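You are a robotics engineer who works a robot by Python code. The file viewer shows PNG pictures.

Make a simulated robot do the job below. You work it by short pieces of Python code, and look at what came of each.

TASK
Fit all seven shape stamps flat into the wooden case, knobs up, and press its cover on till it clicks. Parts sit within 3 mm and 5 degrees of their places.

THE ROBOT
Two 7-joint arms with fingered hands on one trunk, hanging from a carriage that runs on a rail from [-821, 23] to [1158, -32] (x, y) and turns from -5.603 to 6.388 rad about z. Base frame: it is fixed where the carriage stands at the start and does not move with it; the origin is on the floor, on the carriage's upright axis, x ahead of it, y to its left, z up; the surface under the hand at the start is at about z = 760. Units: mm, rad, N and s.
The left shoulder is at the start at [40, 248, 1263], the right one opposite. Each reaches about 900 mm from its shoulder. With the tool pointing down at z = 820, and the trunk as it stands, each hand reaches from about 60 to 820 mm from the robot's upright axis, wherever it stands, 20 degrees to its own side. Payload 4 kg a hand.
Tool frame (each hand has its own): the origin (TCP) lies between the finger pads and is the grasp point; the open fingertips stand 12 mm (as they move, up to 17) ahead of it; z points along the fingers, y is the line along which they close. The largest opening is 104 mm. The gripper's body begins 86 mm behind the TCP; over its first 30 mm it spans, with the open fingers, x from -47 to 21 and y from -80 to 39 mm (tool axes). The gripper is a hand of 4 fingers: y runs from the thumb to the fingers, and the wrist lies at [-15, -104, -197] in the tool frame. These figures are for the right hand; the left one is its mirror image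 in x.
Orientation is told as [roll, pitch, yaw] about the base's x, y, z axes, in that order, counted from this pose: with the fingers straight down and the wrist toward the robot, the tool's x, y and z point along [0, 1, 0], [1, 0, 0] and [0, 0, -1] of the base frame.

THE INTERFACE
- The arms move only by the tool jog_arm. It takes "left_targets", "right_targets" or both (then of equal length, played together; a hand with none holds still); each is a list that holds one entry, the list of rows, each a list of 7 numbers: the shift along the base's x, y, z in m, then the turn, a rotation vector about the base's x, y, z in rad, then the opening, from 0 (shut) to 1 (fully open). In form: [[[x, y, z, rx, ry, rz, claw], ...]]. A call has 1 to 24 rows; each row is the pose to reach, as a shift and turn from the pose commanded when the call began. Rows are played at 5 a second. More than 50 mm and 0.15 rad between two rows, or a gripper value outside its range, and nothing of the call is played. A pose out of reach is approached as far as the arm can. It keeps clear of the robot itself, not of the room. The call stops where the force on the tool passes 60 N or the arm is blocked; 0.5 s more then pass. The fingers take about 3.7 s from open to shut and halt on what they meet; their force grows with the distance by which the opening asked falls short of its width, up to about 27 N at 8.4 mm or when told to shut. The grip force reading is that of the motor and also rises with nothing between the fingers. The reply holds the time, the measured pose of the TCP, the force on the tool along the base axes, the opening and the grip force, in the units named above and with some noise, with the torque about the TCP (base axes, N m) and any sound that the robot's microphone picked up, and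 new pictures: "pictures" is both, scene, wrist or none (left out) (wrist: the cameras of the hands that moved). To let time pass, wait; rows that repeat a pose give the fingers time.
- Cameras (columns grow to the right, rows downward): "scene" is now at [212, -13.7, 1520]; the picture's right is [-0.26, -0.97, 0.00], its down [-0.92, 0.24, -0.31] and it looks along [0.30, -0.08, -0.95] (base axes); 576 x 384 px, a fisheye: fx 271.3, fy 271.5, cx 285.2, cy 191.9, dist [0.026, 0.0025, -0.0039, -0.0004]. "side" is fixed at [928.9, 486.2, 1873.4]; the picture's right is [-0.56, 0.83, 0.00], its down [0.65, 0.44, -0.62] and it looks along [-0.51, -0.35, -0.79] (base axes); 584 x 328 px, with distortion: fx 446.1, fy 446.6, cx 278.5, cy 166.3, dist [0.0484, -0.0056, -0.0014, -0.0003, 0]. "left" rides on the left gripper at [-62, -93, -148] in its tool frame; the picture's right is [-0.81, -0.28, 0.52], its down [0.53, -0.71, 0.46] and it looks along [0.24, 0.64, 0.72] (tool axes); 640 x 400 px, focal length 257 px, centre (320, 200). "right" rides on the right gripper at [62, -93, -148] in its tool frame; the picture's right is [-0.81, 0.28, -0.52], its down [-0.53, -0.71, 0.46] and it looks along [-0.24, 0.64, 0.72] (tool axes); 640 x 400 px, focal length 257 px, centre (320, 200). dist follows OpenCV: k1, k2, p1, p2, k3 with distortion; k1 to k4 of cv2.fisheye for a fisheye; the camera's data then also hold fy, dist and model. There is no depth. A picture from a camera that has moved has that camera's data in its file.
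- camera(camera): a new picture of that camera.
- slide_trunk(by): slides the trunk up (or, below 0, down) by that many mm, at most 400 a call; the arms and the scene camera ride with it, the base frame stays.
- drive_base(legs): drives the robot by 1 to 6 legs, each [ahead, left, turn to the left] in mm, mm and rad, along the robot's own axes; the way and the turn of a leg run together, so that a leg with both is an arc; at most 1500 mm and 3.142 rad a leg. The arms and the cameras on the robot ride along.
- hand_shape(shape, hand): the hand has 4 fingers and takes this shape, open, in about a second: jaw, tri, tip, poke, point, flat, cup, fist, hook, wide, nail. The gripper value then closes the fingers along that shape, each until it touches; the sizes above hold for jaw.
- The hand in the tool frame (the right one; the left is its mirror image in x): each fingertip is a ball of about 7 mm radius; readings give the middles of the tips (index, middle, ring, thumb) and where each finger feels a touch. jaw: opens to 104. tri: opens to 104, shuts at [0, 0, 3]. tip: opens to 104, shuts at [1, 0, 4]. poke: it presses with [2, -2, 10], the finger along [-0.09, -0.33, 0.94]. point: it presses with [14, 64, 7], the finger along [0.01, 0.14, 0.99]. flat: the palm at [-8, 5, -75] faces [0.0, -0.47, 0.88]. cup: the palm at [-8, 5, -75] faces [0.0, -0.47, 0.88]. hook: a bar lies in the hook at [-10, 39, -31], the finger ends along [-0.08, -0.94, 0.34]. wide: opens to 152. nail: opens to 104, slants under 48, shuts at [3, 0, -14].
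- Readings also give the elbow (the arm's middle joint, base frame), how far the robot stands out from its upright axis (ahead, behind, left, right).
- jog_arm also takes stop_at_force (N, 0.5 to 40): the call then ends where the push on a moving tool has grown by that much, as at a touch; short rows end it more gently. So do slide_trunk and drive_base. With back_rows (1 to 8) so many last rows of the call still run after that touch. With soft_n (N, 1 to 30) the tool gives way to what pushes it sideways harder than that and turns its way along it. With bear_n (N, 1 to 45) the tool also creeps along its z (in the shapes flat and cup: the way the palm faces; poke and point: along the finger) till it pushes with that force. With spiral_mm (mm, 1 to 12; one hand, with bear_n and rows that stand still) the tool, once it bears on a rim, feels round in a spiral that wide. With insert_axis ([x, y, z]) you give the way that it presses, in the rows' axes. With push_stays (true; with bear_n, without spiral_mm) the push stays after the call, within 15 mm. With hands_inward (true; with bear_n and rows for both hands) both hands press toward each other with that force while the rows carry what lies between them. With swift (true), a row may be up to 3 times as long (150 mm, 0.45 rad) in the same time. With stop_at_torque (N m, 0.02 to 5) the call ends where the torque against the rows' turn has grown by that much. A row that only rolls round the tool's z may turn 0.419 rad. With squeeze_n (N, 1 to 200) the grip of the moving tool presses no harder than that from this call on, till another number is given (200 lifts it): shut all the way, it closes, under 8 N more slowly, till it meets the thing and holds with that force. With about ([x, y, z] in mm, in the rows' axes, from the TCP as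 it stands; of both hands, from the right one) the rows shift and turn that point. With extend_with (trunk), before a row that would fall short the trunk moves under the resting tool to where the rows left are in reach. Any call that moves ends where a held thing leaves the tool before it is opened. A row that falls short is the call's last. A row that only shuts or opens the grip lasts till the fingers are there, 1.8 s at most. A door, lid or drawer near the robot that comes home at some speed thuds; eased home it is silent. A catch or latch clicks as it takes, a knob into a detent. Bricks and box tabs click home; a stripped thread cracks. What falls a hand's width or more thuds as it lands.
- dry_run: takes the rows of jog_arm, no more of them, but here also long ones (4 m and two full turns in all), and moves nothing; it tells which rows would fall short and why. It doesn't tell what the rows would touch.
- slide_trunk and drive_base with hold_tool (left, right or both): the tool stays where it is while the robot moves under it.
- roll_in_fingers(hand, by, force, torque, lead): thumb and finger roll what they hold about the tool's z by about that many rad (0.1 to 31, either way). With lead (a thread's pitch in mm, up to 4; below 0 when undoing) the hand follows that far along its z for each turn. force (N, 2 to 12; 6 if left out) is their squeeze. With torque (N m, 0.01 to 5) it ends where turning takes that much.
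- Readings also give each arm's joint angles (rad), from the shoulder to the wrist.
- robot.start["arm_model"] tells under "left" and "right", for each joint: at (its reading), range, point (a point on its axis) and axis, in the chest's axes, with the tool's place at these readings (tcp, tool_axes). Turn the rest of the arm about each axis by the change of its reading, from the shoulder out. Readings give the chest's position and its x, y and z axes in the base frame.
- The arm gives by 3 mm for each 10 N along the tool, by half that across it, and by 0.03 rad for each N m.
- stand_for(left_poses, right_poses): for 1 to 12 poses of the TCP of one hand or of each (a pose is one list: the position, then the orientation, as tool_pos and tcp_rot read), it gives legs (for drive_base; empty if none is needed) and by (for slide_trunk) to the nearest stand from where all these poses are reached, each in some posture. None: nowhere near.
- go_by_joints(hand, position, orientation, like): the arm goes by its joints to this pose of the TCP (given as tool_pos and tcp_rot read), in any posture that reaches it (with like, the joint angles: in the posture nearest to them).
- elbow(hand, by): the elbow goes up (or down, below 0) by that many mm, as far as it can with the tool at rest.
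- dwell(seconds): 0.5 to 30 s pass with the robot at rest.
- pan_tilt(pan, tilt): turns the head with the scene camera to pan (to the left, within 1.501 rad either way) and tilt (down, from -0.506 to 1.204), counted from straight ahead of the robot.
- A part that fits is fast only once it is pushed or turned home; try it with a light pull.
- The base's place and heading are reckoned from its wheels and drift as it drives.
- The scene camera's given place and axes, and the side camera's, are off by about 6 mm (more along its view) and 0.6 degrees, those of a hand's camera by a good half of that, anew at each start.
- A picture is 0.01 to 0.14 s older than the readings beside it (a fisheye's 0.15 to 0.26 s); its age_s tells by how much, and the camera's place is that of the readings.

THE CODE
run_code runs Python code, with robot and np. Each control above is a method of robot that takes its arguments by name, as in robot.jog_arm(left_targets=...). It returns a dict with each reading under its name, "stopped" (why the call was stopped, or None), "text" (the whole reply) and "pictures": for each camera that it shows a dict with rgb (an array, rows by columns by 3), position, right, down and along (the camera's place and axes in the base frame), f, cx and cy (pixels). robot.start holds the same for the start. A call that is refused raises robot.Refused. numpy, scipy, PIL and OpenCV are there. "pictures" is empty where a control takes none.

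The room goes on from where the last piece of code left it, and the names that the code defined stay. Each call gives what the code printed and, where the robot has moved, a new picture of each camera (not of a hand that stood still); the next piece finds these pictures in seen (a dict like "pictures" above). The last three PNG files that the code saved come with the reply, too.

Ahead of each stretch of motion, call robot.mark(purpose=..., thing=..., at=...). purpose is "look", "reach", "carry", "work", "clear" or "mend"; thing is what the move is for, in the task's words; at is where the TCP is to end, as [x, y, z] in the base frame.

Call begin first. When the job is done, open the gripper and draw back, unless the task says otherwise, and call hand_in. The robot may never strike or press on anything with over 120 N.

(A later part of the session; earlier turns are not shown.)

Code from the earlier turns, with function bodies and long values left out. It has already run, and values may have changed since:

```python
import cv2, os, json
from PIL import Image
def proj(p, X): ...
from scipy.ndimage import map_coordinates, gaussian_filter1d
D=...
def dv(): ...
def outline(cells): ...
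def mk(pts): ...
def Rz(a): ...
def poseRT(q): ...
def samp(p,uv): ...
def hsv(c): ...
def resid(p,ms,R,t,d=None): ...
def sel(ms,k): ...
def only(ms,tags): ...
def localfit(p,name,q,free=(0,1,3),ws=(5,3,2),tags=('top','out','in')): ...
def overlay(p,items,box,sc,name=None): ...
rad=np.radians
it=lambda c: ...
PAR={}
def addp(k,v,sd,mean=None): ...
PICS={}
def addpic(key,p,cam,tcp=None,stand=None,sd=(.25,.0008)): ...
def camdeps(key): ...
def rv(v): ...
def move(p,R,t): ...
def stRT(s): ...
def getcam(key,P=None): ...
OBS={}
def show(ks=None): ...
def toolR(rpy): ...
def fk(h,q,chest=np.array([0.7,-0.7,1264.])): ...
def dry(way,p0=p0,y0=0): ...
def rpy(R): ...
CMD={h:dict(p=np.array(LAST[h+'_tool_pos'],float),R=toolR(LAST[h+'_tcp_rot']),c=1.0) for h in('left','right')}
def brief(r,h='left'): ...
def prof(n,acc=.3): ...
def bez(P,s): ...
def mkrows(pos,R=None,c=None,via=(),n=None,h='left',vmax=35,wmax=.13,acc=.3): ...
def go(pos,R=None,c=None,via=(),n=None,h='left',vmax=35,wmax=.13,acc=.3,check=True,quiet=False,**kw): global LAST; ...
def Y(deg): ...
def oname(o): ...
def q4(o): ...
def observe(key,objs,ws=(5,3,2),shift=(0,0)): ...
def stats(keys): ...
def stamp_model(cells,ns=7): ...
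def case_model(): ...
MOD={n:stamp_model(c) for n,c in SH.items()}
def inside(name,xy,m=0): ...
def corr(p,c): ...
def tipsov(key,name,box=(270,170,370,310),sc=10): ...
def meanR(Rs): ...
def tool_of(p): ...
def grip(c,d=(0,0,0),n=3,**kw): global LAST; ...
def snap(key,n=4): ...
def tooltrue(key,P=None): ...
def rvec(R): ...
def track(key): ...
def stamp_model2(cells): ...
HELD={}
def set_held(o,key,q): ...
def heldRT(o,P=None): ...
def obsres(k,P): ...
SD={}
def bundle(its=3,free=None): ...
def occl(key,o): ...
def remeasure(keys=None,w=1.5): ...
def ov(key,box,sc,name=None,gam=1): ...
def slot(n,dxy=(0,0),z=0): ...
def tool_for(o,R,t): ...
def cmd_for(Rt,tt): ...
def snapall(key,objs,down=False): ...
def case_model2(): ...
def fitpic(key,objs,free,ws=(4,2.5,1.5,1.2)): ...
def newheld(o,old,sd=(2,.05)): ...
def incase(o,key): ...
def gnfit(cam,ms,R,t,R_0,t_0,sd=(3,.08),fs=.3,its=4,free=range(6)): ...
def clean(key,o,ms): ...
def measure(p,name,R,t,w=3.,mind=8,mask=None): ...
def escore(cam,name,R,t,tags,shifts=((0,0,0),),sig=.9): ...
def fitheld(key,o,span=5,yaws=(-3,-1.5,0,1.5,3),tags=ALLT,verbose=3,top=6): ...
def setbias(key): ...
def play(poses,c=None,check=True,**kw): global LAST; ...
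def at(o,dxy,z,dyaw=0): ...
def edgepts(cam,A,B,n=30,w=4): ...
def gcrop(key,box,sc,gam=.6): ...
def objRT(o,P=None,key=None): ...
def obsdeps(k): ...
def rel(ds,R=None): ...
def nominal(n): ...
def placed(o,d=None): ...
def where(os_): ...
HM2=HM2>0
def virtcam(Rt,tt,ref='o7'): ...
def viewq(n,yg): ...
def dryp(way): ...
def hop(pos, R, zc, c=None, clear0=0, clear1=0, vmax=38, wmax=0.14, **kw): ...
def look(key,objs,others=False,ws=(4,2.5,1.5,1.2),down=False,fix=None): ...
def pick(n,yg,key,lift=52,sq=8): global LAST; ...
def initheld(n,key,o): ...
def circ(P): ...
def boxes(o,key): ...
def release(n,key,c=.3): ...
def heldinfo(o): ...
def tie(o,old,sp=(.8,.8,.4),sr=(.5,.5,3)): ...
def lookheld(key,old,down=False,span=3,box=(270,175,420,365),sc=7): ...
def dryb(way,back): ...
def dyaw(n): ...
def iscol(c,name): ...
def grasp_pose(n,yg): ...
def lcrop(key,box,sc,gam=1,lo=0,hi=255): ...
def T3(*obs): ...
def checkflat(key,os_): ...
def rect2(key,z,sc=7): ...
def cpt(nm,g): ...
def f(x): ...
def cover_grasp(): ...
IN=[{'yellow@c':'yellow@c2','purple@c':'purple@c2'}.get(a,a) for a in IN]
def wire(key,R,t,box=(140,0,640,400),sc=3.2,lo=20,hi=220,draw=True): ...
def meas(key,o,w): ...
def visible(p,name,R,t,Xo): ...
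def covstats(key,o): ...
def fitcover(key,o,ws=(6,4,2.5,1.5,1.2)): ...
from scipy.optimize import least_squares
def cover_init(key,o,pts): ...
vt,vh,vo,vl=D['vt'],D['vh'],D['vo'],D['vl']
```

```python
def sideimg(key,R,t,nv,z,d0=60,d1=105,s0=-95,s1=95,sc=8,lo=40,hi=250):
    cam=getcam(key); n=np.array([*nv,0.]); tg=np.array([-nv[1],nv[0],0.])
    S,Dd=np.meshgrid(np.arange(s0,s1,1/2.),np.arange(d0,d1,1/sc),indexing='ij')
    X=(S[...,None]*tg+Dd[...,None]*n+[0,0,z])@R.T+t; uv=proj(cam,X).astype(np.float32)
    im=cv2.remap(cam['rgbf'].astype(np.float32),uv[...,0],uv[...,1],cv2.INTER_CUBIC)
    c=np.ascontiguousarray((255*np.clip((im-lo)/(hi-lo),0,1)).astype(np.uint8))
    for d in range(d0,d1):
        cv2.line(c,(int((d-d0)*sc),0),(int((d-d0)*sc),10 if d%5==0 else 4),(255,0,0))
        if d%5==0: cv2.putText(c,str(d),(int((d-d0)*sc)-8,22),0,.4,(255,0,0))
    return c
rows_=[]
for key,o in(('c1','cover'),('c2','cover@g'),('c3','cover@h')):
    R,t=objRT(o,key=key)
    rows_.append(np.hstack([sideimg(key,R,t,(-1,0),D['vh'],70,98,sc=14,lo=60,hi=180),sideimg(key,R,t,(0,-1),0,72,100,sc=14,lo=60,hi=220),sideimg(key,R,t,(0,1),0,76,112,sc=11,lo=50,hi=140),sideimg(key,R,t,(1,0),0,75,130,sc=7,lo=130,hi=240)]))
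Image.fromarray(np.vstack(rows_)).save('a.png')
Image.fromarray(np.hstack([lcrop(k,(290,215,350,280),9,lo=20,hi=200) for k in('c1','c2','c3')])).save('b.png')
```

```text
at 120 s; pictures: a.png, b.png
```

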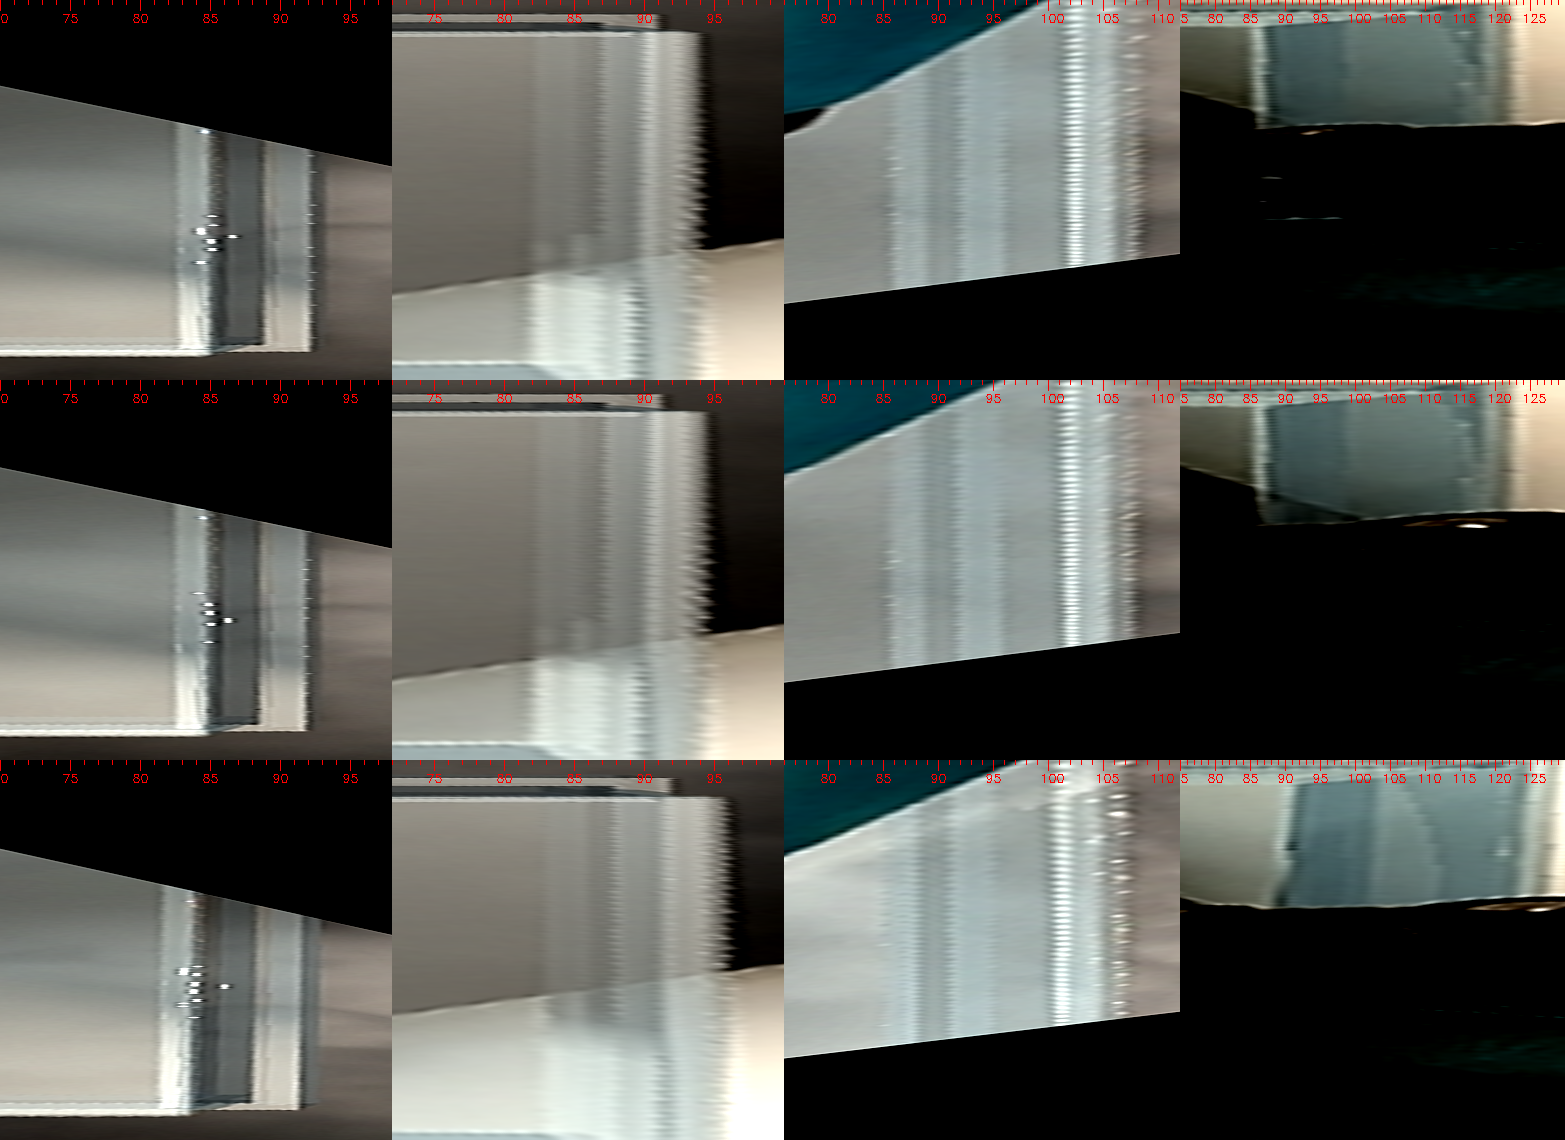

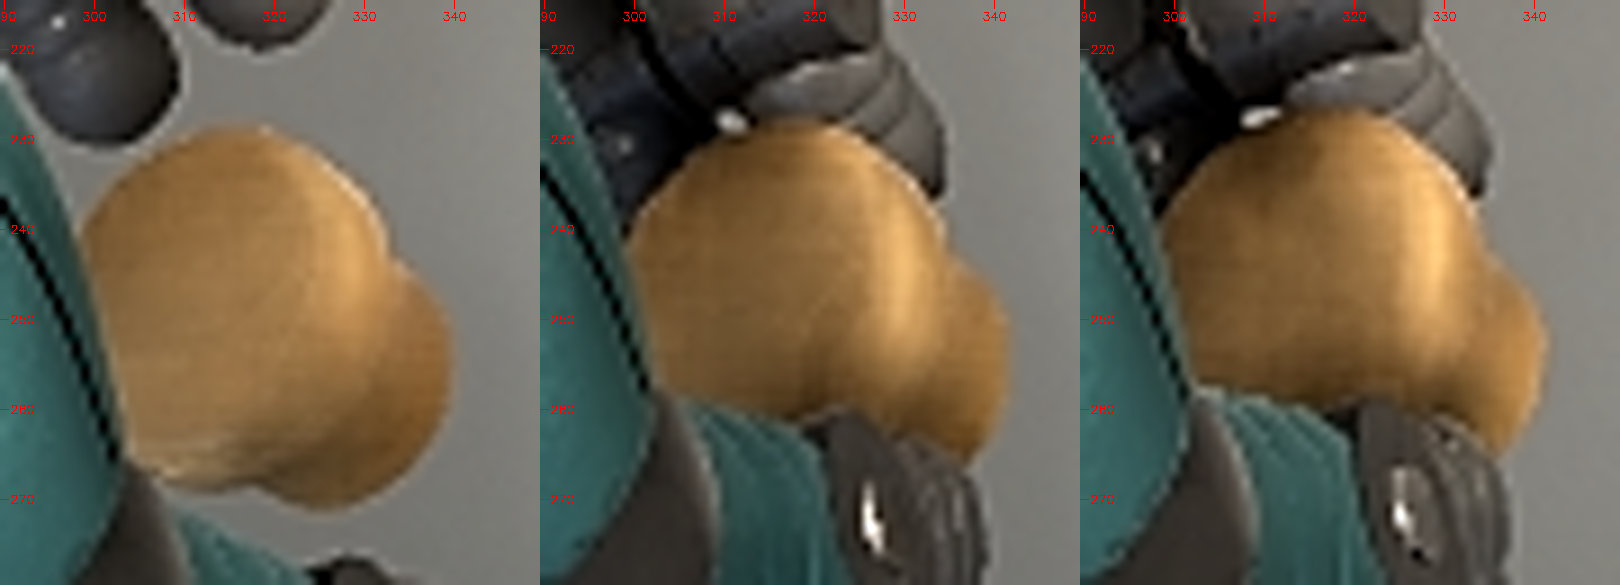

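```python
R,t=objRT('cover'); L=[]
for k in [k[0] for k in OBS if k[1]=='cover']:
    cam=getcam(k)
    for sx in(-1,1):
        for sy in(-1,1):
            X=R@np.array([sx*85,sy*85,16])+t; u=proj(cam,X); dep=(X-cam['position'])@cam['along']
            if dep>30 and 25<u[0]<615 and 25<u[1]<375 and not (PICS[k]['cam']=='left' and HM2[int(u[1]),int(u[0])]): L.append((round(dep),k,sx,sy,u.round(),(R.T@(cam['position']-t)).round()))
L.sort(key=lambda e:e[0])
for e in L[:14]: print(e)
ims=[]
for e in L[:8]:
    x,y=e[4].astype(int); ims.append(lcrop(e[1],(x-24,y-24,x+24,y+24),9,lo=30,hi=200))
Image.fromarray(np.vstack([np.hstack(ims[:4]),np.hstack(ims[4:])])).save('a.png')
Image.fromarray(np.hstack([lcrop(k,(490,225,545,295),10,lo=40,hi=190) for k in('c1','c2','c3')])).save('b.png')
Image.fromarray(np.hstack([lcrop(k,(315,130,385,190),8,lo=130,hi=245) for k in('c1','c2','c3')])).save('c.png')
```

```text
(131, 'g1', 1, 1, array([605., 171.]), array([  8., 162., 178.]))
(150, 'c1', -1, -1, array([520., 254.]), array([-112.,  -30.,  198.]))
(168, 'g2', 1, 1, array([586., 210.]), array([  5., 165., 230.]))
(233, 'r4', -1, 1, array([213., 333.]), array([-241.,  250.,  179.]))
(246, 'r3', -1, 1, array([229., 331.]), array([-242.,  250.,  194.]))
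(253, 'y2', -1, -1, array([296., 299.]), array([-239., -148.,  231.]))
(267, 'c1', 1, -1, array([347., 148.]), array([-112.,  -30.,  198.]))
(270, 'y4', -1, 1, array([313., 169.]), array([-287.,  177.,  174.]))
(272, 'y5', -1, 1, array([312., 167.]), array([-289.,  178.,  174.]))
(279, 'o6', -1, 1, array([350., 106.]), array([-313.,  187.,  179.]))
(279, 'o7', -1, 1, array([352., 105.]), array([-312.,  190.,  180.]))
(284, 'y3', -1, 1, array([322., 181.]), array([-289.,  181.,  190.]))
(287, 'o5', -1, 1, array([358., 115.]), array([-316.,  185.,  189.]))
(307, 'right0', -1, 1, array([133., 346.]), array([-82.,  70., 433.]))
at 120 s; pictures: a.png, b.png, c.png
```

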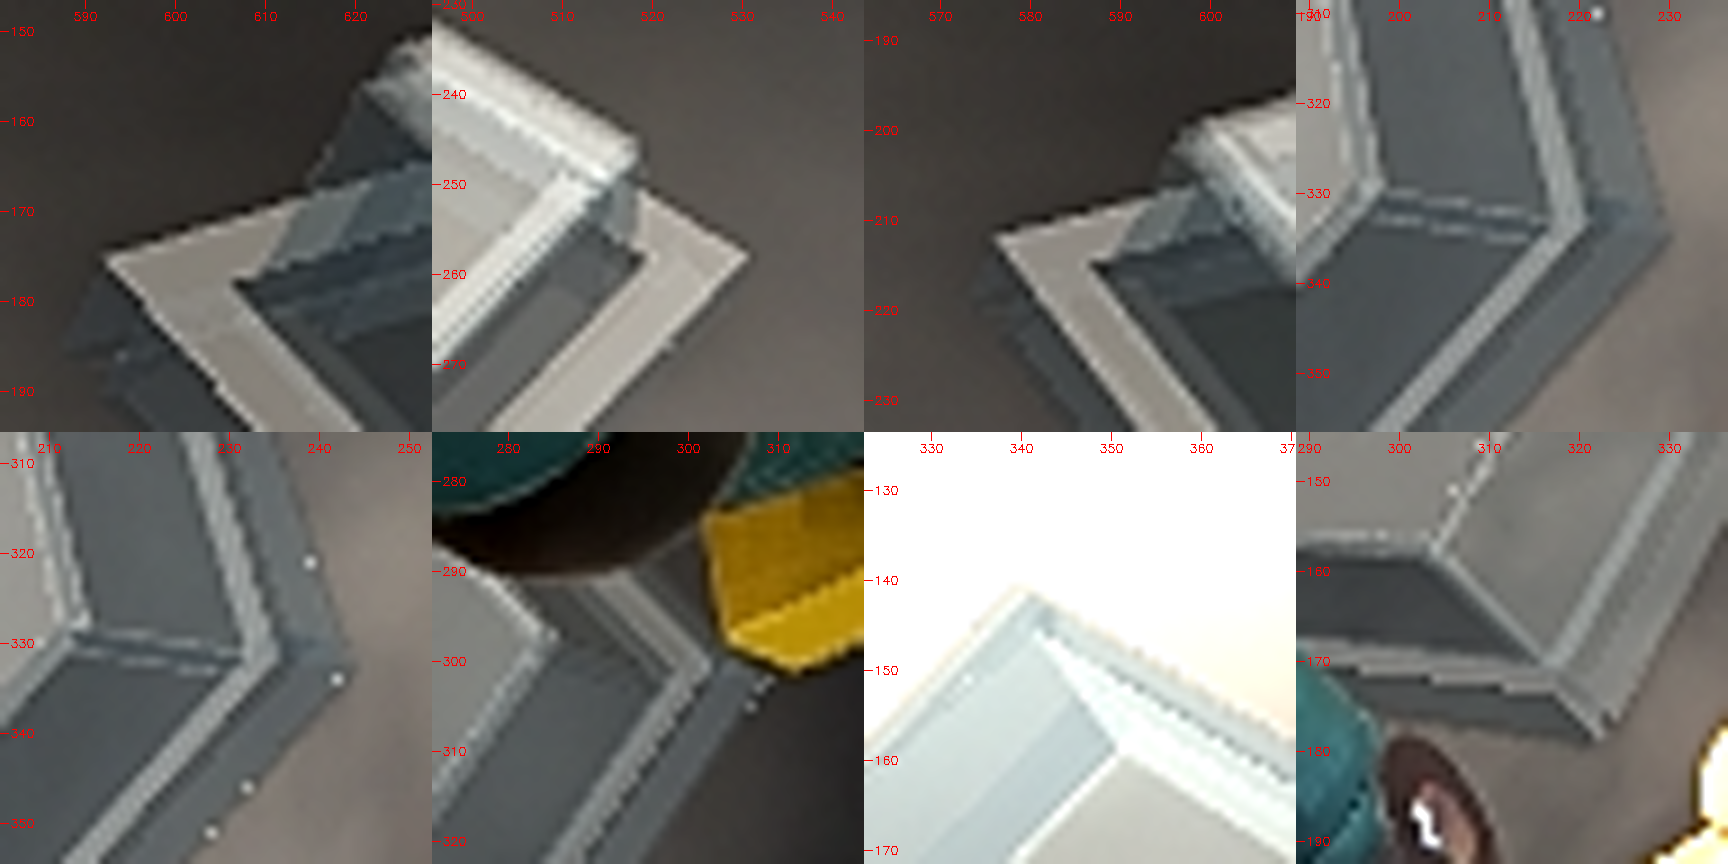

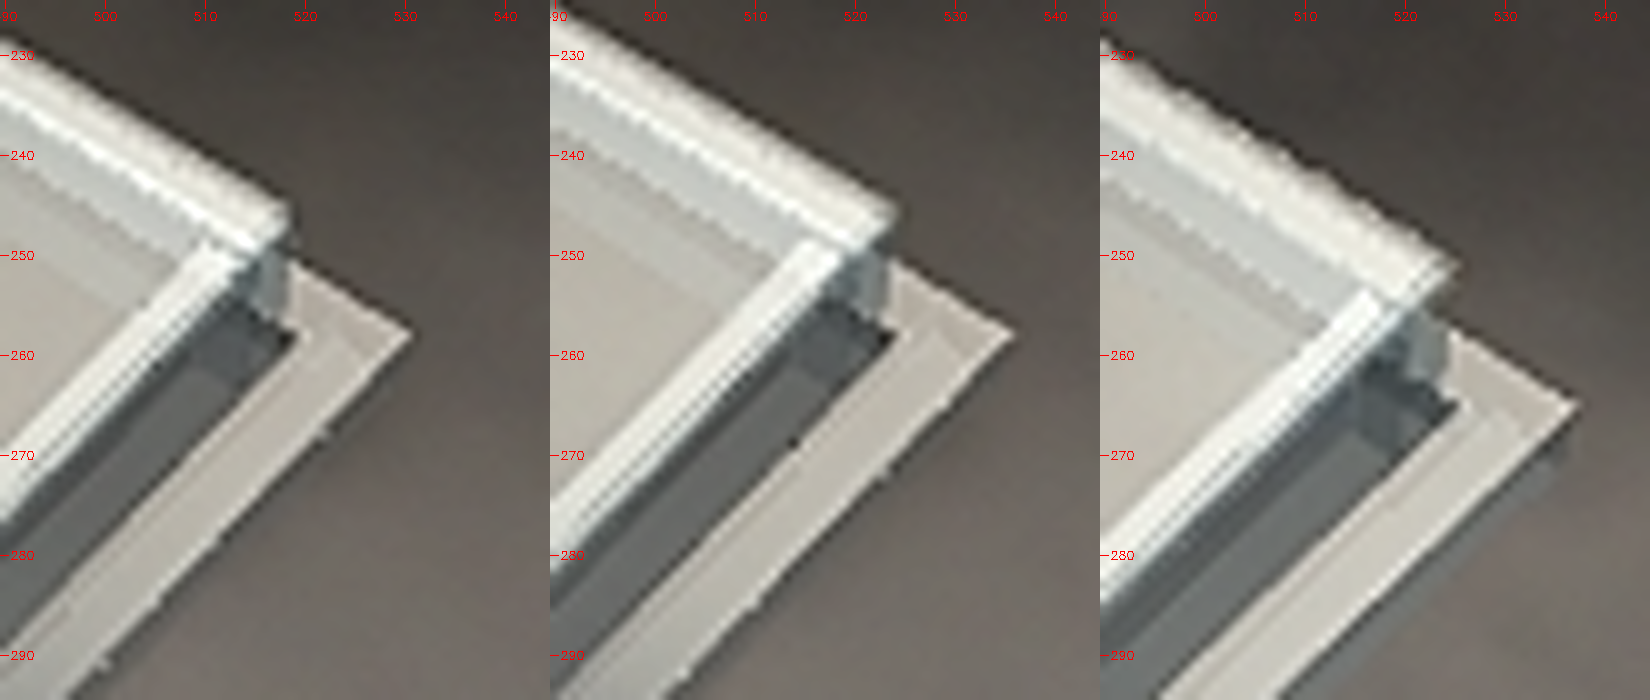

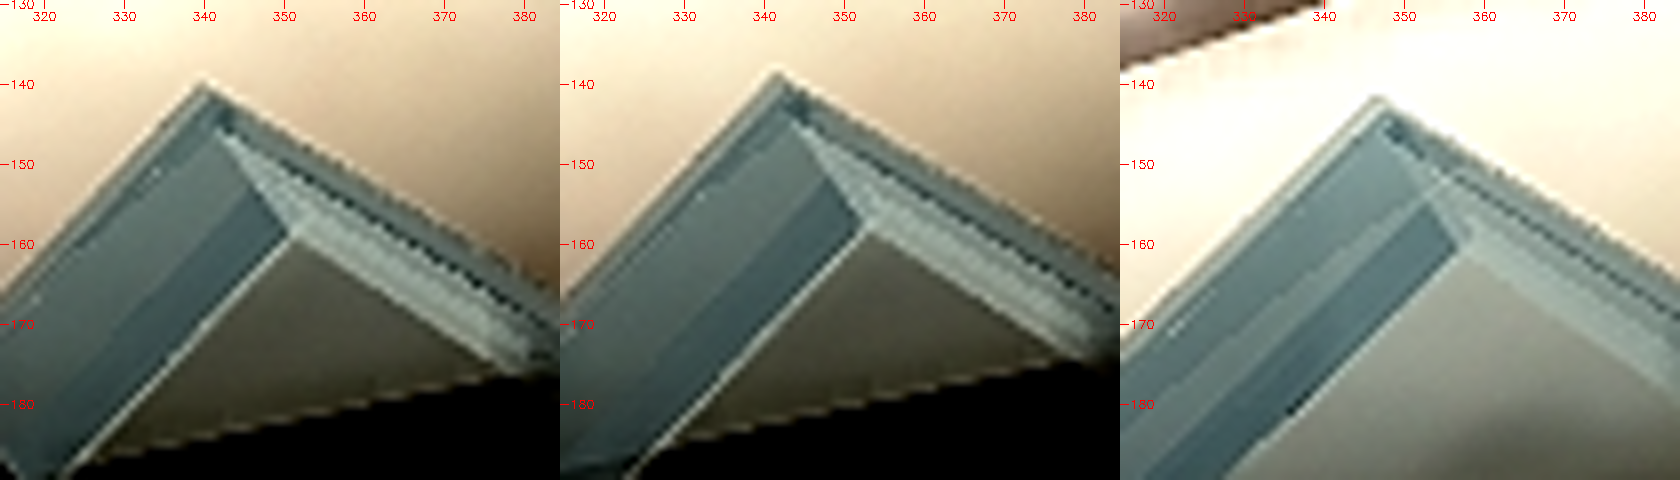

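```python
SIDES=[(1,0),(-1,0),(0,1),(0,-1)]
GN=['dT','zT','dTn','dF','zL','dL','dB','rS','rC','zC']; G=dict(zip(GN,[83.4,33.2,83.8,84.4,10.3,88.1,88.1,11,14,54.]))
def linepts(kind,side,s,g):
    s=np.asarray(s,float)
    if kind in'SC':
        r,z=(g['rS'],g['zT']) if kind=='S' else (g['rC'],g['zC']); N=np.c_[np.cos(s),np.sin(s),0*s]; return N*r+[0,0,z],np.c_[-N[:,1],N[:,0],0*s],N
    d,z={'T':(g['dT'],g['zT']),'N':(g['dTn'],g['zT']),'F':(g['dF'],g['zL']),'L':(g['dL'],g['zL']),'B':(g['dB'],0)}[kind]
    n=np.array([*side,0.]); tg=np.array([-side[1],side[0],0.]); return s[:,None]*tg+d*n+[0,0,z],np.tile(tg,(len(s),1)),np.tile(n,(len(s),1))
def cmeas(cam,R,t,g,w,mask=None,knob=True,kinds='TNFLB'):
    C=R.T@(cam['position']-t); out=[]; H,W=cam['rgb'].shape[:2]; jobs=[]
    for sd_ in SIDES:
        dc=C[:2]@sd_; s=np.arange(-72,73,8.)
        if dc>g['dL']+8:
            jobs+=[('F',sd_,s,1),('L',sd_,s,-1)]
            if (dc-85)/C[2]<.5: jobs+=[('N',sd_,s,-1)]
            if (dc-88)/C[2]>.25: jobs+=[('B',sd_,s,0)]
        elif (g['dT']-dc)/C[2]>.2: jobs+=[('T',sd_,s,0)]
    jobs=[j for j in jobs if j[0] in kinds]
    a=np.arctan2(C[1],C[0])
    if knob: jobs+=[('S',None,a+rad(np.arange(-70,71,14.)),2),('C',None,a+np.pi+rad(np.arange(-84,85,12.)),2)]
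    for kind,sd_,s,pol in jobs:
        X,T_,N=linepts(kind,sd_,s,g); X=X@R.T+t; uv=proj(cam,X); tg=proj(cam,X+T_@R.T*.5)-uv; tg/=np.linalg.norm(tg,axis=1)[:,None]
        nn=np.c_[-tg[:,1],tg[:,0]]; nn*=np.sign((nn*(proj(cam,X+N@R.T*.5)-uv)).sum(1))[:,None]
        ok=(uv[:,0]>6)&(uv[:,0]<W-7)&(uv[:,1]>6)&(uv[:,1]<H-7)&((X-cam['position'])@cam['along']>30); ss=np.arange(-w-3,w+3.01,.25); S=[];U=[]
        for i in np.where(ok)[0]:
            if mask is not None and pol!=2 and mask[int(round(uv[i,1])),int(round(uv[i,0]))]: continue
            pr=np.mean([samp(cam,uv[i]+nn[i]*ss[:,None]+tg[i]*k) for k in(np.arange(-3,3.1,.75) if pol!=2 else(-.8,0,.8))],0)
            dg=gaussian_filter1d(pr,2.2,axis=0,order=1)*4
            gm=np.linalg.norm(dg,axis=1) if pol==0 else (-(dg[:,0]-dg[:,2]) if pol==2 else pol*dg.sum(1)/1.73)
            best=None
            for j in range(12,len(ss)-12):
                if gm[j]>=gm[j-1] and gm[j]>gm[j+1] and gm[j]>(4 if pol!=2 else 14):
                    if pol==2 and (pr[j+9,2]-pr[j+9,0]>8): continue
                    sc=gm[j]*np.exp(-.5*(ss[j]/(w*.7))**2)
                    if best is None or sc>best[0]: best=(sc,j)
            if best:
                j=best[1]; a_,b_,c_=gm[j-1:j+2]; S.append(s[i]); U.append(uv[i]+nn[i]*(ss[j]+.125*(a_-c_)/(a_-2*b_+c_)))
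        if len(S)>=3: out.append((kind,sd_,np.array(S),np.array(U)))
    return out
def cres(cam,R,t,g,ms,split=False):
    o=[]
    for kind,sd_,s,U in ms:
        X,T_,N=linepts(kind,sd_,s,g); X=X@R.T+t; uv=proj(cam,X); tg=proj(cam,X+T_@R.T*.5)-uv; tg/=np.linalg.norm(tg,axis=1)[:,None]; e=U-uv; o.append(e[:,1]*tg[:,0]-e[:,0]*tg[:,1])
    return o if split else (np.concatenate(o) if o else np.zeros(0))
def cshow(cam,R,t,g,ms): print('    ',' | '.join(f"{m[0]}{m[1] or ''} n{len(r)} {np.median(r):.2f}±{r.std():.2f}" for m,r in zip(ms,cres(cam,R,t,g,ms,True))))
KS=['c1','g1','g2','r3','r4','y2','y1','y3','y4','o5','o6','p3','b3']; cams={k:getcam(k) for k in KS}
q0=PAR['o_cover'].copy(); g0=np.array([G[n] for n in GN]); x=np.r_[g0,q0,np.zeros(6*len(KS))]
def unpack(x,i):
    g=dict(zip(GN,x[:10])); R,t=poseRT(x[10:16]); v=x[16+6*i:22+6*i]; c=cams[KS[i]]['position']; Rn=rv(v[3:]); return Rn@R,Rn@(t-c)+c+v[:3],g
x[16:19]=poseRT(q0)[0]@[-1.2,0,0]
for w in(2,1.5,1.2):
    MS=[cmeas(cams[k],*unpack(x,i),w,HM2,knob=True) for i,k in enumerate(KS)]
    def f(x):
        r=np.concatenate([cres(cams[k],*unpack(x,i),MS[i])/.35 for i,k in enumerate(KS)]); r=np.sign(r)*np.sqrt(np.log1p(r**2))
        return np.r_[r,(x[:10]-g0)/2,(x[10:16]-q0)/[3,3,2,.02,.002,.002],x[16:]/np.tile([.4,.4,.4,.0015,.0015,.0015],len(KS))]
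    x=least_squares(f,x,x_scale='jac',max_nfev=12).x
G=dict(zip(GN,x[:10])); print({k:round(float(v),2) for k,v in G.items()},x[10:13].round(2),np.degrees(x[13:16]).round(2))
for i,k in enumerate(KS): print(k,x[16+6*i:19+6*i].round(2),np.degrees(x[19+6*i:22+6*i]).round(2)); cshow(cams[k],*unpack(x,i),MS[i])
XC=x.copy()
```

```text
{'dT': 82.38, 'zT': 31.35, 'dTn': 83.16, 'dF': 83.84, 'zL': 8.73, 'dL': 87.58, 'dB': 89.79, 'rS': 10.38, 'rC': 12.73, 'zC': 55.03} [ 351.25 -159.16  771.85] [-46.39  -0.1    0.03]
c1 [-0.33  0.22  0.52] [-0.07  0.05 -0.01]
     T(1, 0) n5 0.39±0.01 | F(-1, 0) n13 0.06±0.05 | L(-1, 0) n12 -0.03±0.08 | N(-1, 0) n13 0.02±0.36 | T(0, 1) n14 -0.06±0.08 | T(0, -1) n19 -0.02±0.27 | S n8 -0.16±0.22 | C n8 0.08±0.21
g1 [-0.24 -0.23  0.14] [-0.04  0.04 -0.01]
     B(0, 1) n3 0.00±0.43
g2 [ 0.25  0.23 -0.12] [ 0.05 -0.04  0.02]
     F(0, 1) n4 0.00±0.04 | L(0, 1) n5 0.02±0.05
r3 [ 0.19 -0.04  0.11] [ 0.01 -0.04  0.01]
     F(-1, 0) n11 -0.01±0.07 | L(-1, 0) n11 -0.06±0.06 | B(-1, 0) n12 0.16±0.30 | F(0, 1) n9 -0.00±0.03 | L(0, 1) n9 -0.06±0.05 | B(0, 1) n8 0.24±0.27
r4 [0.19 0.03 0.05] [ 0.02 -0.04  0.01]
     F(-1, 0) n8 0.01±0.07 | L(-1, 0) n8 -0.04±0.08 | B(-1, 0) n10 0.08±0.49 | F(0, 1) n8 -0.05±0.03 | L(0, 1) n8 -0.09±0.03 | B(0, 1) n7 0.22±0.11
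y2 [ 0.29 -0.05 -0.16] [-0.02  0.05 -0.01]
     F(-1, 0) n12 -0.07±0.08 | L(-1, 0) n11 0.02±0.05 | B(-1, 0) n11 0.01±0.67 | T(0, 1) n8 -0.13±0.07 | S n11 -0.07±0.35
y1 [ 0.01 -0.01 -0.03] [-0.    0.01  0.  ]
     F(-1, 0) n11 0.11±0.03 | L(-1, 0) n11 -0.10±0.04 | B(-1, 0) n11 -0.63±0.60
y3 [ 0.14 -0.15 -0.03] [ 0.03 -0.    0.01]
     T(1, 0) n13 0.01±0.38 | F(-1, 0) n19 0.08±0.06 | L(-1, 0) n19 -0.04±0.10 | B(-1, 0) n19 -0.30±0.41 | T(0, -1) n18 0.04±0.17 | S n8 0.23±0.06 | C n15 0.05±0.13
y4 [ 0.01 -0.16 -0.03] [ 0.03 -0.02 -0.01]
     T(1, 0) n15 0.00±0.31 | F(-1, 0) n19 0.07±0.04 | L(-1, 0) n19 -0.04±0.04 | B(-1, 0) n19 -0.08±0.35 | F(0, 1) n3 -0.05±0.03 | T(0, -1) n19 0.00±0.30 | S n8 0.20±0.12 | C n15 0.06±0.08
o5 [-0.1  -0.18 -0.14] [ 0.01 -0.    0.01]
     T(1, 0) n17 0.07±0.30 | F(-1, 0) n19 0.02±0.08 | L(-1, 0) n19 0.06±0.06 | B(-1, 0) n19 -0.09±0.14 | F(0, 1) n19 -0.07±0.08 | L(0, 1) n19 0.06±0.07 | B(0, 1) n14 -0.11±0.43 | S n8 0.05±0.04 | C n15 -0.08±0.10
o6 [-0.17 -0.14 -0.14] [0.02 0.01 0.02]
     T(1, 0) n16 0.09±0.28 | F(-1, 0) n18 -0.03±0.07 | L(-1, 0) n18 0.08±0.05 | B(-1, 0) n19 0.01±0.15 | F(0, 1) n19 -0.07±0.07 | L(0, 1) n19 -0.02±0.09 | B(0, 1) n19 0.11±0.50 | S n7 0.03±0.05 | C n15 -0.12±0.11
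p3 [-0.24  0.5  -0.05] [ 0.02 -0.06 -0.02]
     T(1, 0) n9 0.12±0.17 | F(-1, 0) n11 -0.07±0.03 | L(-1, 0) n11 0.30±0.05 | B(-1, 0) n11 0.13±0.05 | T(0, -1) n17 0.02±0.27 | S n6 -0.09±0.07 | C n15 0.12±0.14
b3 [-0. -0. -0.] [-0.  0. -0.]
     F(0, 1) n15 -0.08±0.33 | L(0, 1) n15 0.06±0.08 | B(0, 1) n17 -0.03±0.28
at 120 s; pictures: none, as the robot has not moved
```

```python
G=dict(zip(GN,XC[:10]))
for n in('zT','zL','zC'): G[n]+=2.1
G['dB']=G['dL']
def cfit(key,o,ws=(4,2.5,1.5,1.2),pic=None,mask=None,quiet=False,kinds='TNFLB'):
    cam=getcam(key); R,t=objRT(o,key=key); kc=np.array([0,0,46.]); R_0,k_0=R,t+R@kc
    for w in ws:
        ms=cmeas(cam,R,t,G,w,HM2 if mask is None else mask,kinds=kinds)
        def app(x): Rn=rv(x[3:])@R; return Rn,t+R@kc-Rn@kc+x[:3]
        def f(x):
            Rn,tn=app(x); r=cres(cam,Rn,tn,G,ms)/(.25 if w<2 else .6); return np.r_[np.sign(r)*np.sqrt(np.log1p(r**2)),(tn+Rn@kc-k_0)/3,rvec(Rn@R_0.T)/.08]
        s=least_squares(f,np.zeros(6),x_scale=[1,1,1,.01,.01,.01]); R,t=app(s.x)
    Rt,tt=tooltrue(key); HELD[o]=Rt.T@R; addp('o_'+o,np.r_[Rt.T@(t-tt),0,0,0],[.1]*3+[.001]*3); OBS.pop((key,o),None); PICS[key]['cms']=ms
    if not quiet:
        cshow(cam,R,t,G,ms); Rh,th=heldRT(o); sd=np.sqrt(np.diag(np.linalg.inv(s.jac.T@s.jac)))
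        print('    knob in tool',(th+Rh@kc).round(2),'axis',np.degrees(Rh[:2,2]).round(2),'twist',np.degrees(np.arctan2(Rh[1,0],Rh[0,0])).round(2),'sd',sd[:3].round(2),np.degrees(sd[3:]).round(2))
        print('    world',t.round(2),'tilt',np.degrees(R[:2,2]).round(2),'yaw',np.degrees(np.arctan2(R[1,0],R[0,0])).round(2))
    if pic:
        box=(200,100,600,400); sc=4; c=lcrop(key,box,sc,lo=10,hi=240)
        for kind,sd_,s_,U in ms:
            for u,u2 in zip(U,proj(cam,linepts(kind,sd_,s_,G)[0]@R.T+t)):
                for v,col in((u2,(0,255,255)),(u,(255,0,0))): cv2.circle(c,(int(((v[0]-box[0]+.5)*sc-.5)*8),int(((v[1]-box[1]+.5)*sc-.5)*8)),11,col,-1,cv2.LINE_AA,3)
        Image.fromarray(c).save(pic)
    return R,t
cfit('c2','cover@g'); cfit('c3','cover@h',pic='a.png');
```

```text
T(1, 0) n5 0.02±0.06 | F(-1, 0) n13 0.05±0.05 | L(-1, 0) n12 -0.06±0.08 | N(-1, 0) n13 0.04±0.31 | T(0, 1) n15 -0.03±0.08 | T(0, -1) n19 -0.00±0.30 | S n6 -0.03±0.22 | C n4 0.28±0.21
    knob in tool [-0.6  -3.12  0.23] axis [ 0.06 -0.03] twist 71.7 sd [0.07 0.06 0.07] [0.07 0.1  0.03]
    world [ 349.95 -158.    770.48] tilt [0.31 0.35] yaw -46.6
     T(1, 0) n6 0.10±0.11 | F(-1, 0) n12 0.09±0.05 | L(-1, 0) n12 -0.15±0.04 | N(-1, 0) n11 0.06±0.30 | T(0, 1) n14 0.00±0.16 | T(0, -1) n19 0.02±0.31 | S n6 0.00±0.17 | C n3 -0.02±0.23
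    knob in tool [-0.6  -2.19 -0.43] axis [-1.18  2.61] twist 73.3 sd [0.07 0.06 0.08] [0.07 0.1  0.04]
    world [ 349.42 -142.51  828.3 ] tilt [ 0.23 -2.59] yaw -48.2
at 120 s; pictures: a.png
```

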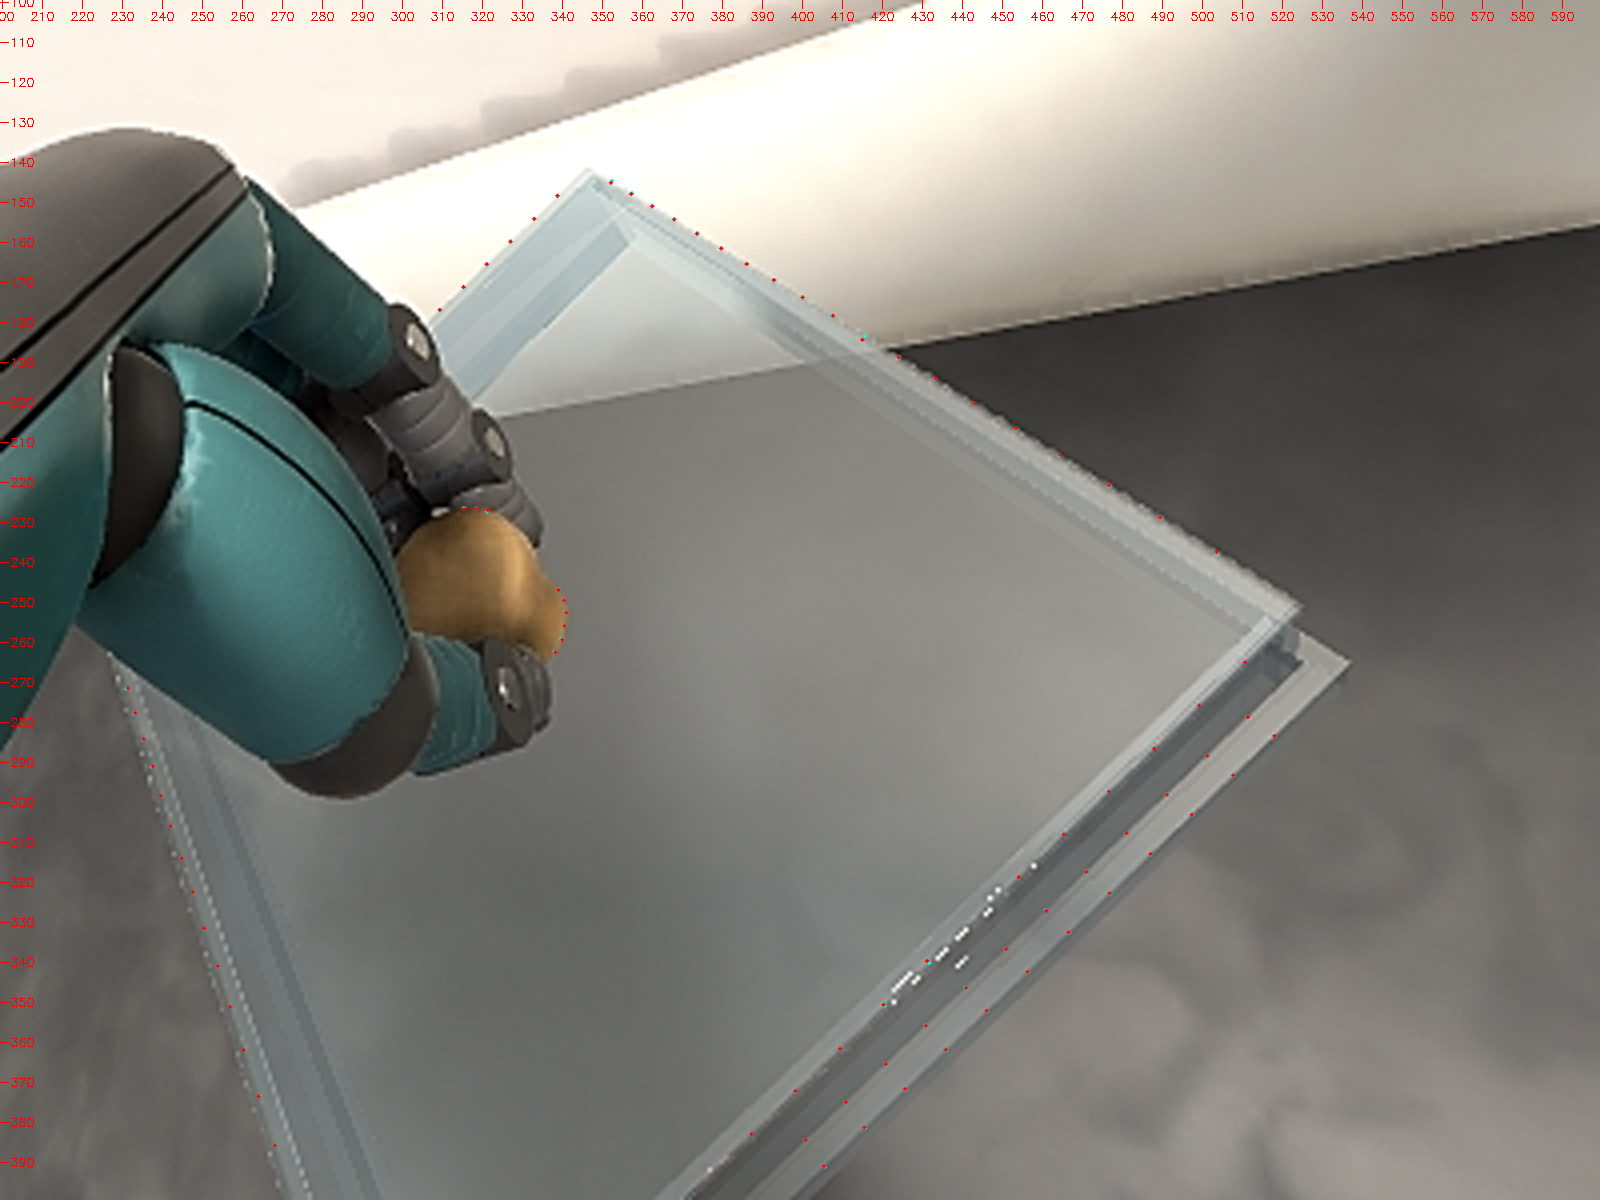

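```python
Rc,tc=objRT('case'); print(tc,np.degrees(np.arctan2(Rc[1,0],Rc[0,0])),IN)
ZRIM=tc[2]+D['ch']; RCOV=Rc@Rz(-np.pi/2)
Rt,tt=tool_for('cover@h',RCOV,np.r_[tc[:2],ZRIM+14]); pos,R=cmd_for(Rt,tt); print(pos,np.degrees(rpy(R)))
C=CMD['left']; w=rvec(R@C['R'].T); d=pos[:2]-C['p'][:2]
s=np.r_[prof(11,.35),1,1]; z0_=C['p'][2]
z=np.r_[z0_+np.array([2,3,3,3,3,3,3,3,2,0]),z0_-7,(z0_-7+2*pos[2])/3,pos[2]]
print(np.c_[(1-s)*np.linalg.norm(d),(1-s)*np.degrees(np.linalg.norm(w)),z].round(1))
r=play([(np.r_[C['p'][:2]+d*a,b],rv(w*a)@C['R']) for a,b in zip(s,z)],c=0)
snap('c4'); newheld('cover@i','cover@h'); PICS['c4'].update(objs=['case']+list(IN),down=False)
cfit('c4','cover@i',pic='a.png');
```

```text
[311.55189345  91.6648758  772.79860891] -1.5856375798411768 ['orange@c', 'green@c', 'purple@c2', 'pink@c', 'blue@c', 'red@c', 'yellow@c2']
[312.8191206   88.88594668 848.52988469] [  -0.94678035   -2.84886819 -107.98916433]
[[232.8  42.2 876.3]
 [219.2  39.8 877.3]
 [195.9  35.5 877.3]
 [165.9  30.1 877.3]
 [135.   24.5 877.3]
 [104.   18.9 877.3]
 [ 73.1  13.3 877.3]
 [ 43.2   7.8 877.3]
 [ 19.8   3.6 876.3]
 [  6.2   1.1 874.3]
 [  0.    0.  867.3]
 [  0.    0.  854.8]
 [  0.    0.  848.5]]
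time_s: 123.4 | tool_pos: [312.9, 88.9, 847.8] | tcp_rot: [-0.025, -0.049, -1.885] | wrist_force: [0.2, 0.0, -1.3] | wrist_torque: [0.0, 0.05, -0.01] | opening: 13.1 | gripper_force: 15.1 | shape: tri | fingertips: [[-9.6, 10.8, 4.4], [9.0, 9.8, 4.0], [25.1, -4.3, -66.1], [-0.8, -18.8, 2.5]] | touch: [[-6.5, 8.6, 0.5], [7.0, 7.3, 2.2], -, [-1.3, -14.9, -2.3]] | joint angles: [0.773, 0.55, -1.011, 1.447, 1.576, -1.323, -1.262] | elbow: [82.7, 401.8, 1065.7] | left joints allow a turn about the tool's z of: [2.094, -2.967] | stands out: [595.0, 94.0, 479.0, 383.0] | stops so far: 1
     T(1, 0) n5 0.07±0.12 | F(-1, 0) n12 -0.42±0.27 | L(-1, 0) n12 0.55±0.26 | N(-1, 0) n4 0.11±0.74 | T(0, 1) n15 -0.00±0.06 | T(0, -1) n19 -0.04±0.25 | S n4 0.65±0.38 | C n5 0.70±0.27
    knob in tool [-0.49 -3.86 -1.72] axis [-1.18  2.56] twist 71.46 sd [0.14 0.05 0.08] [0.09 0.15 0.05]
    world [314.04  93.02 804.36] tilt [0.25 0.06] yaw -89.54
at 123 s; pictures: scene, left, side, a.png
```

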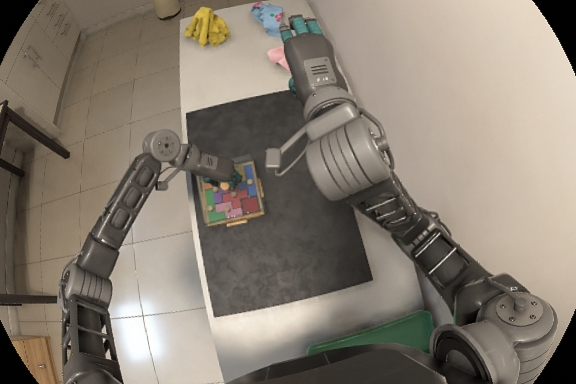

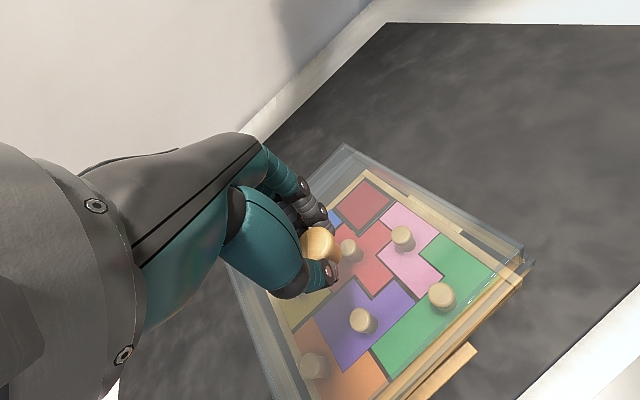

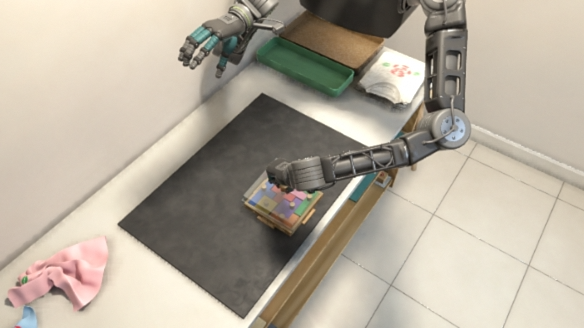

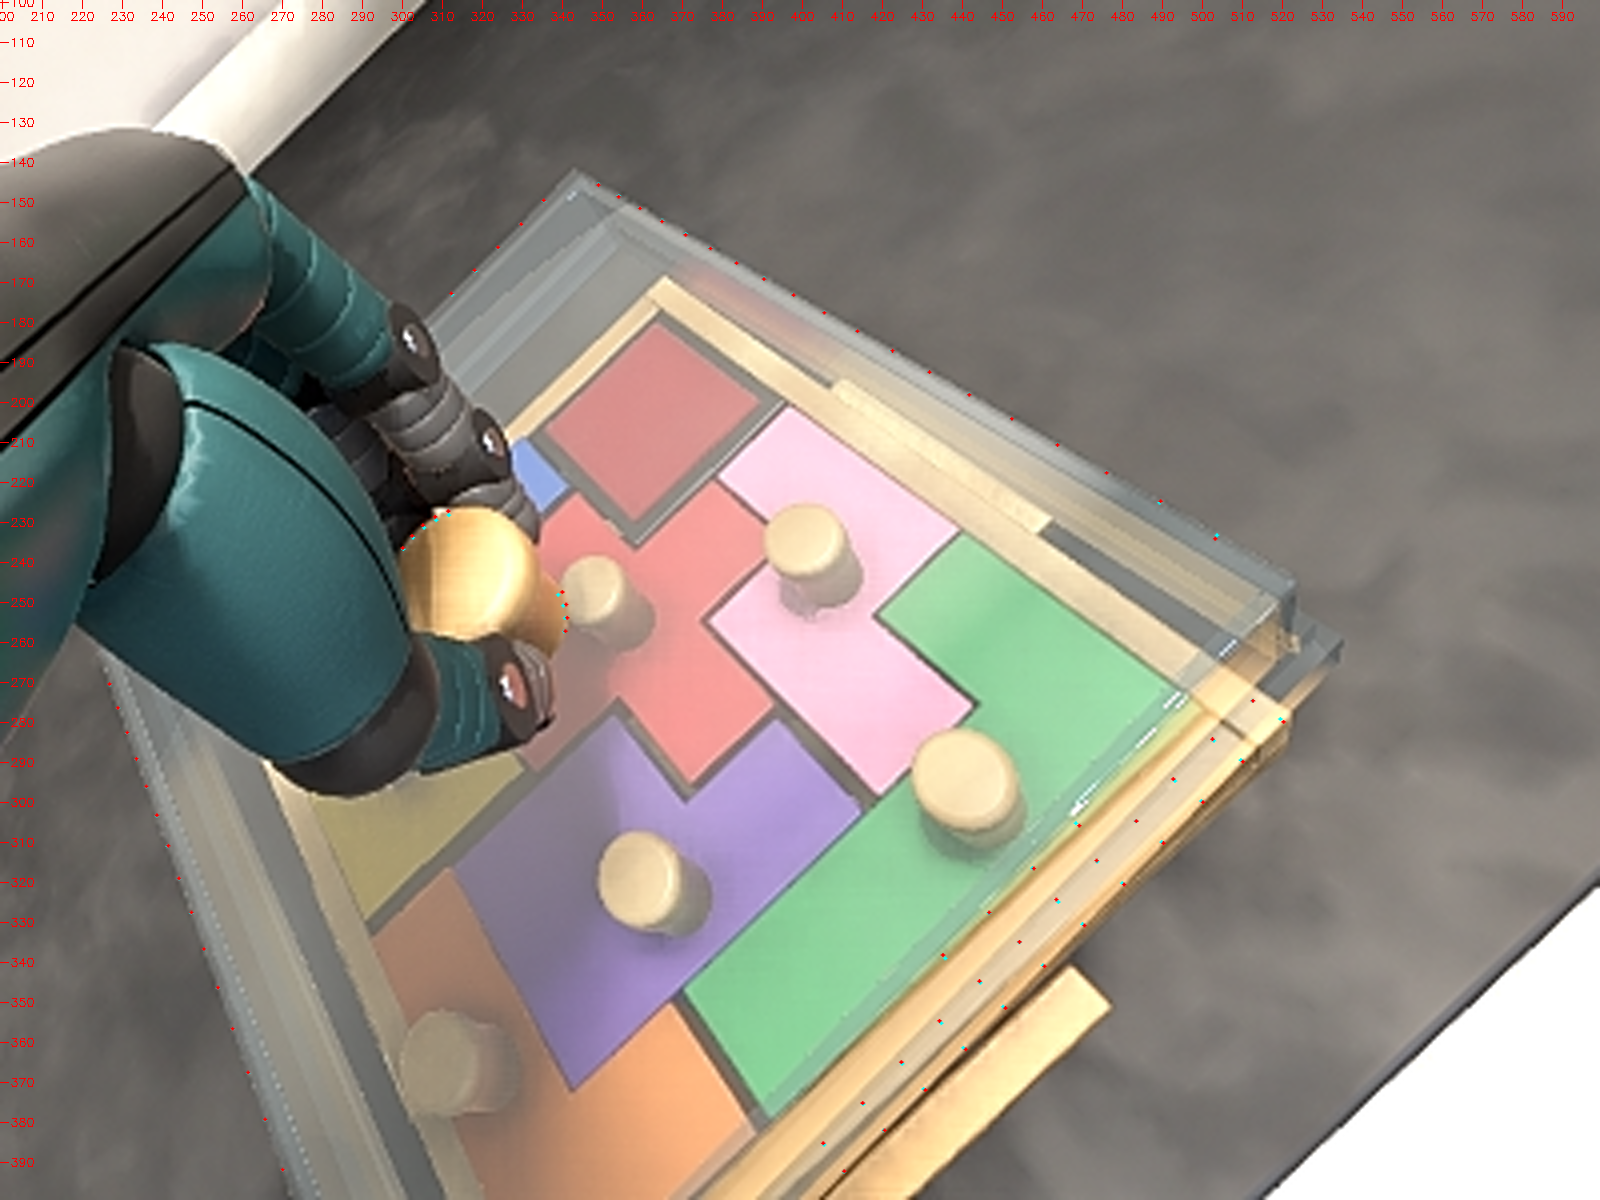

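```python
newheld('cover@i','cover@h')
R,t=cfit('c4','cover@i',kinds='T')
Image.fromarray(np.hstack([lcrop('c3',(480,225,545,305),12,lo=40,hi=190),lcrop('c4',(480,225,545,305),12,lo=60,hi=200)])).save('a.png')
Image.fromarray(np.vstack([sideimg('c3',*objRT('cover@h',key='c3'),(-1,0),G['zL'],68,98,sc=30,lo=60,hi=180),sideimg('c4',R,t,(-1,0),G['zL'],68,98,sc=30,lo=60,hi=240)])).save('b.png')
Image.fromarray(np.hstack([lcrop(k,(290,215,350,280),12,lo=20,hi=240) for k in('c3','c4')])).save('c.png')
```

```text
T(1, 0) n5 0.54±0.09 | T(0, 1) n15 0.02±0.14 | T(0, -1) n19 -0.02±0.28 | S n4 0.17±0.08 | C n9 -0.01±0.21
    knob in tool [-1.14 -2.64 -1.16] axis [-2.28  2.81] twist 71.39 sd [0.11 0.12 0.09] [0.12 0.13 0.06]
    world [313.93  91.96 803.88] tilt [-0.88  0.17] yaw -89.47
at 123 s; pictures: a.png, b.png, c.png
```

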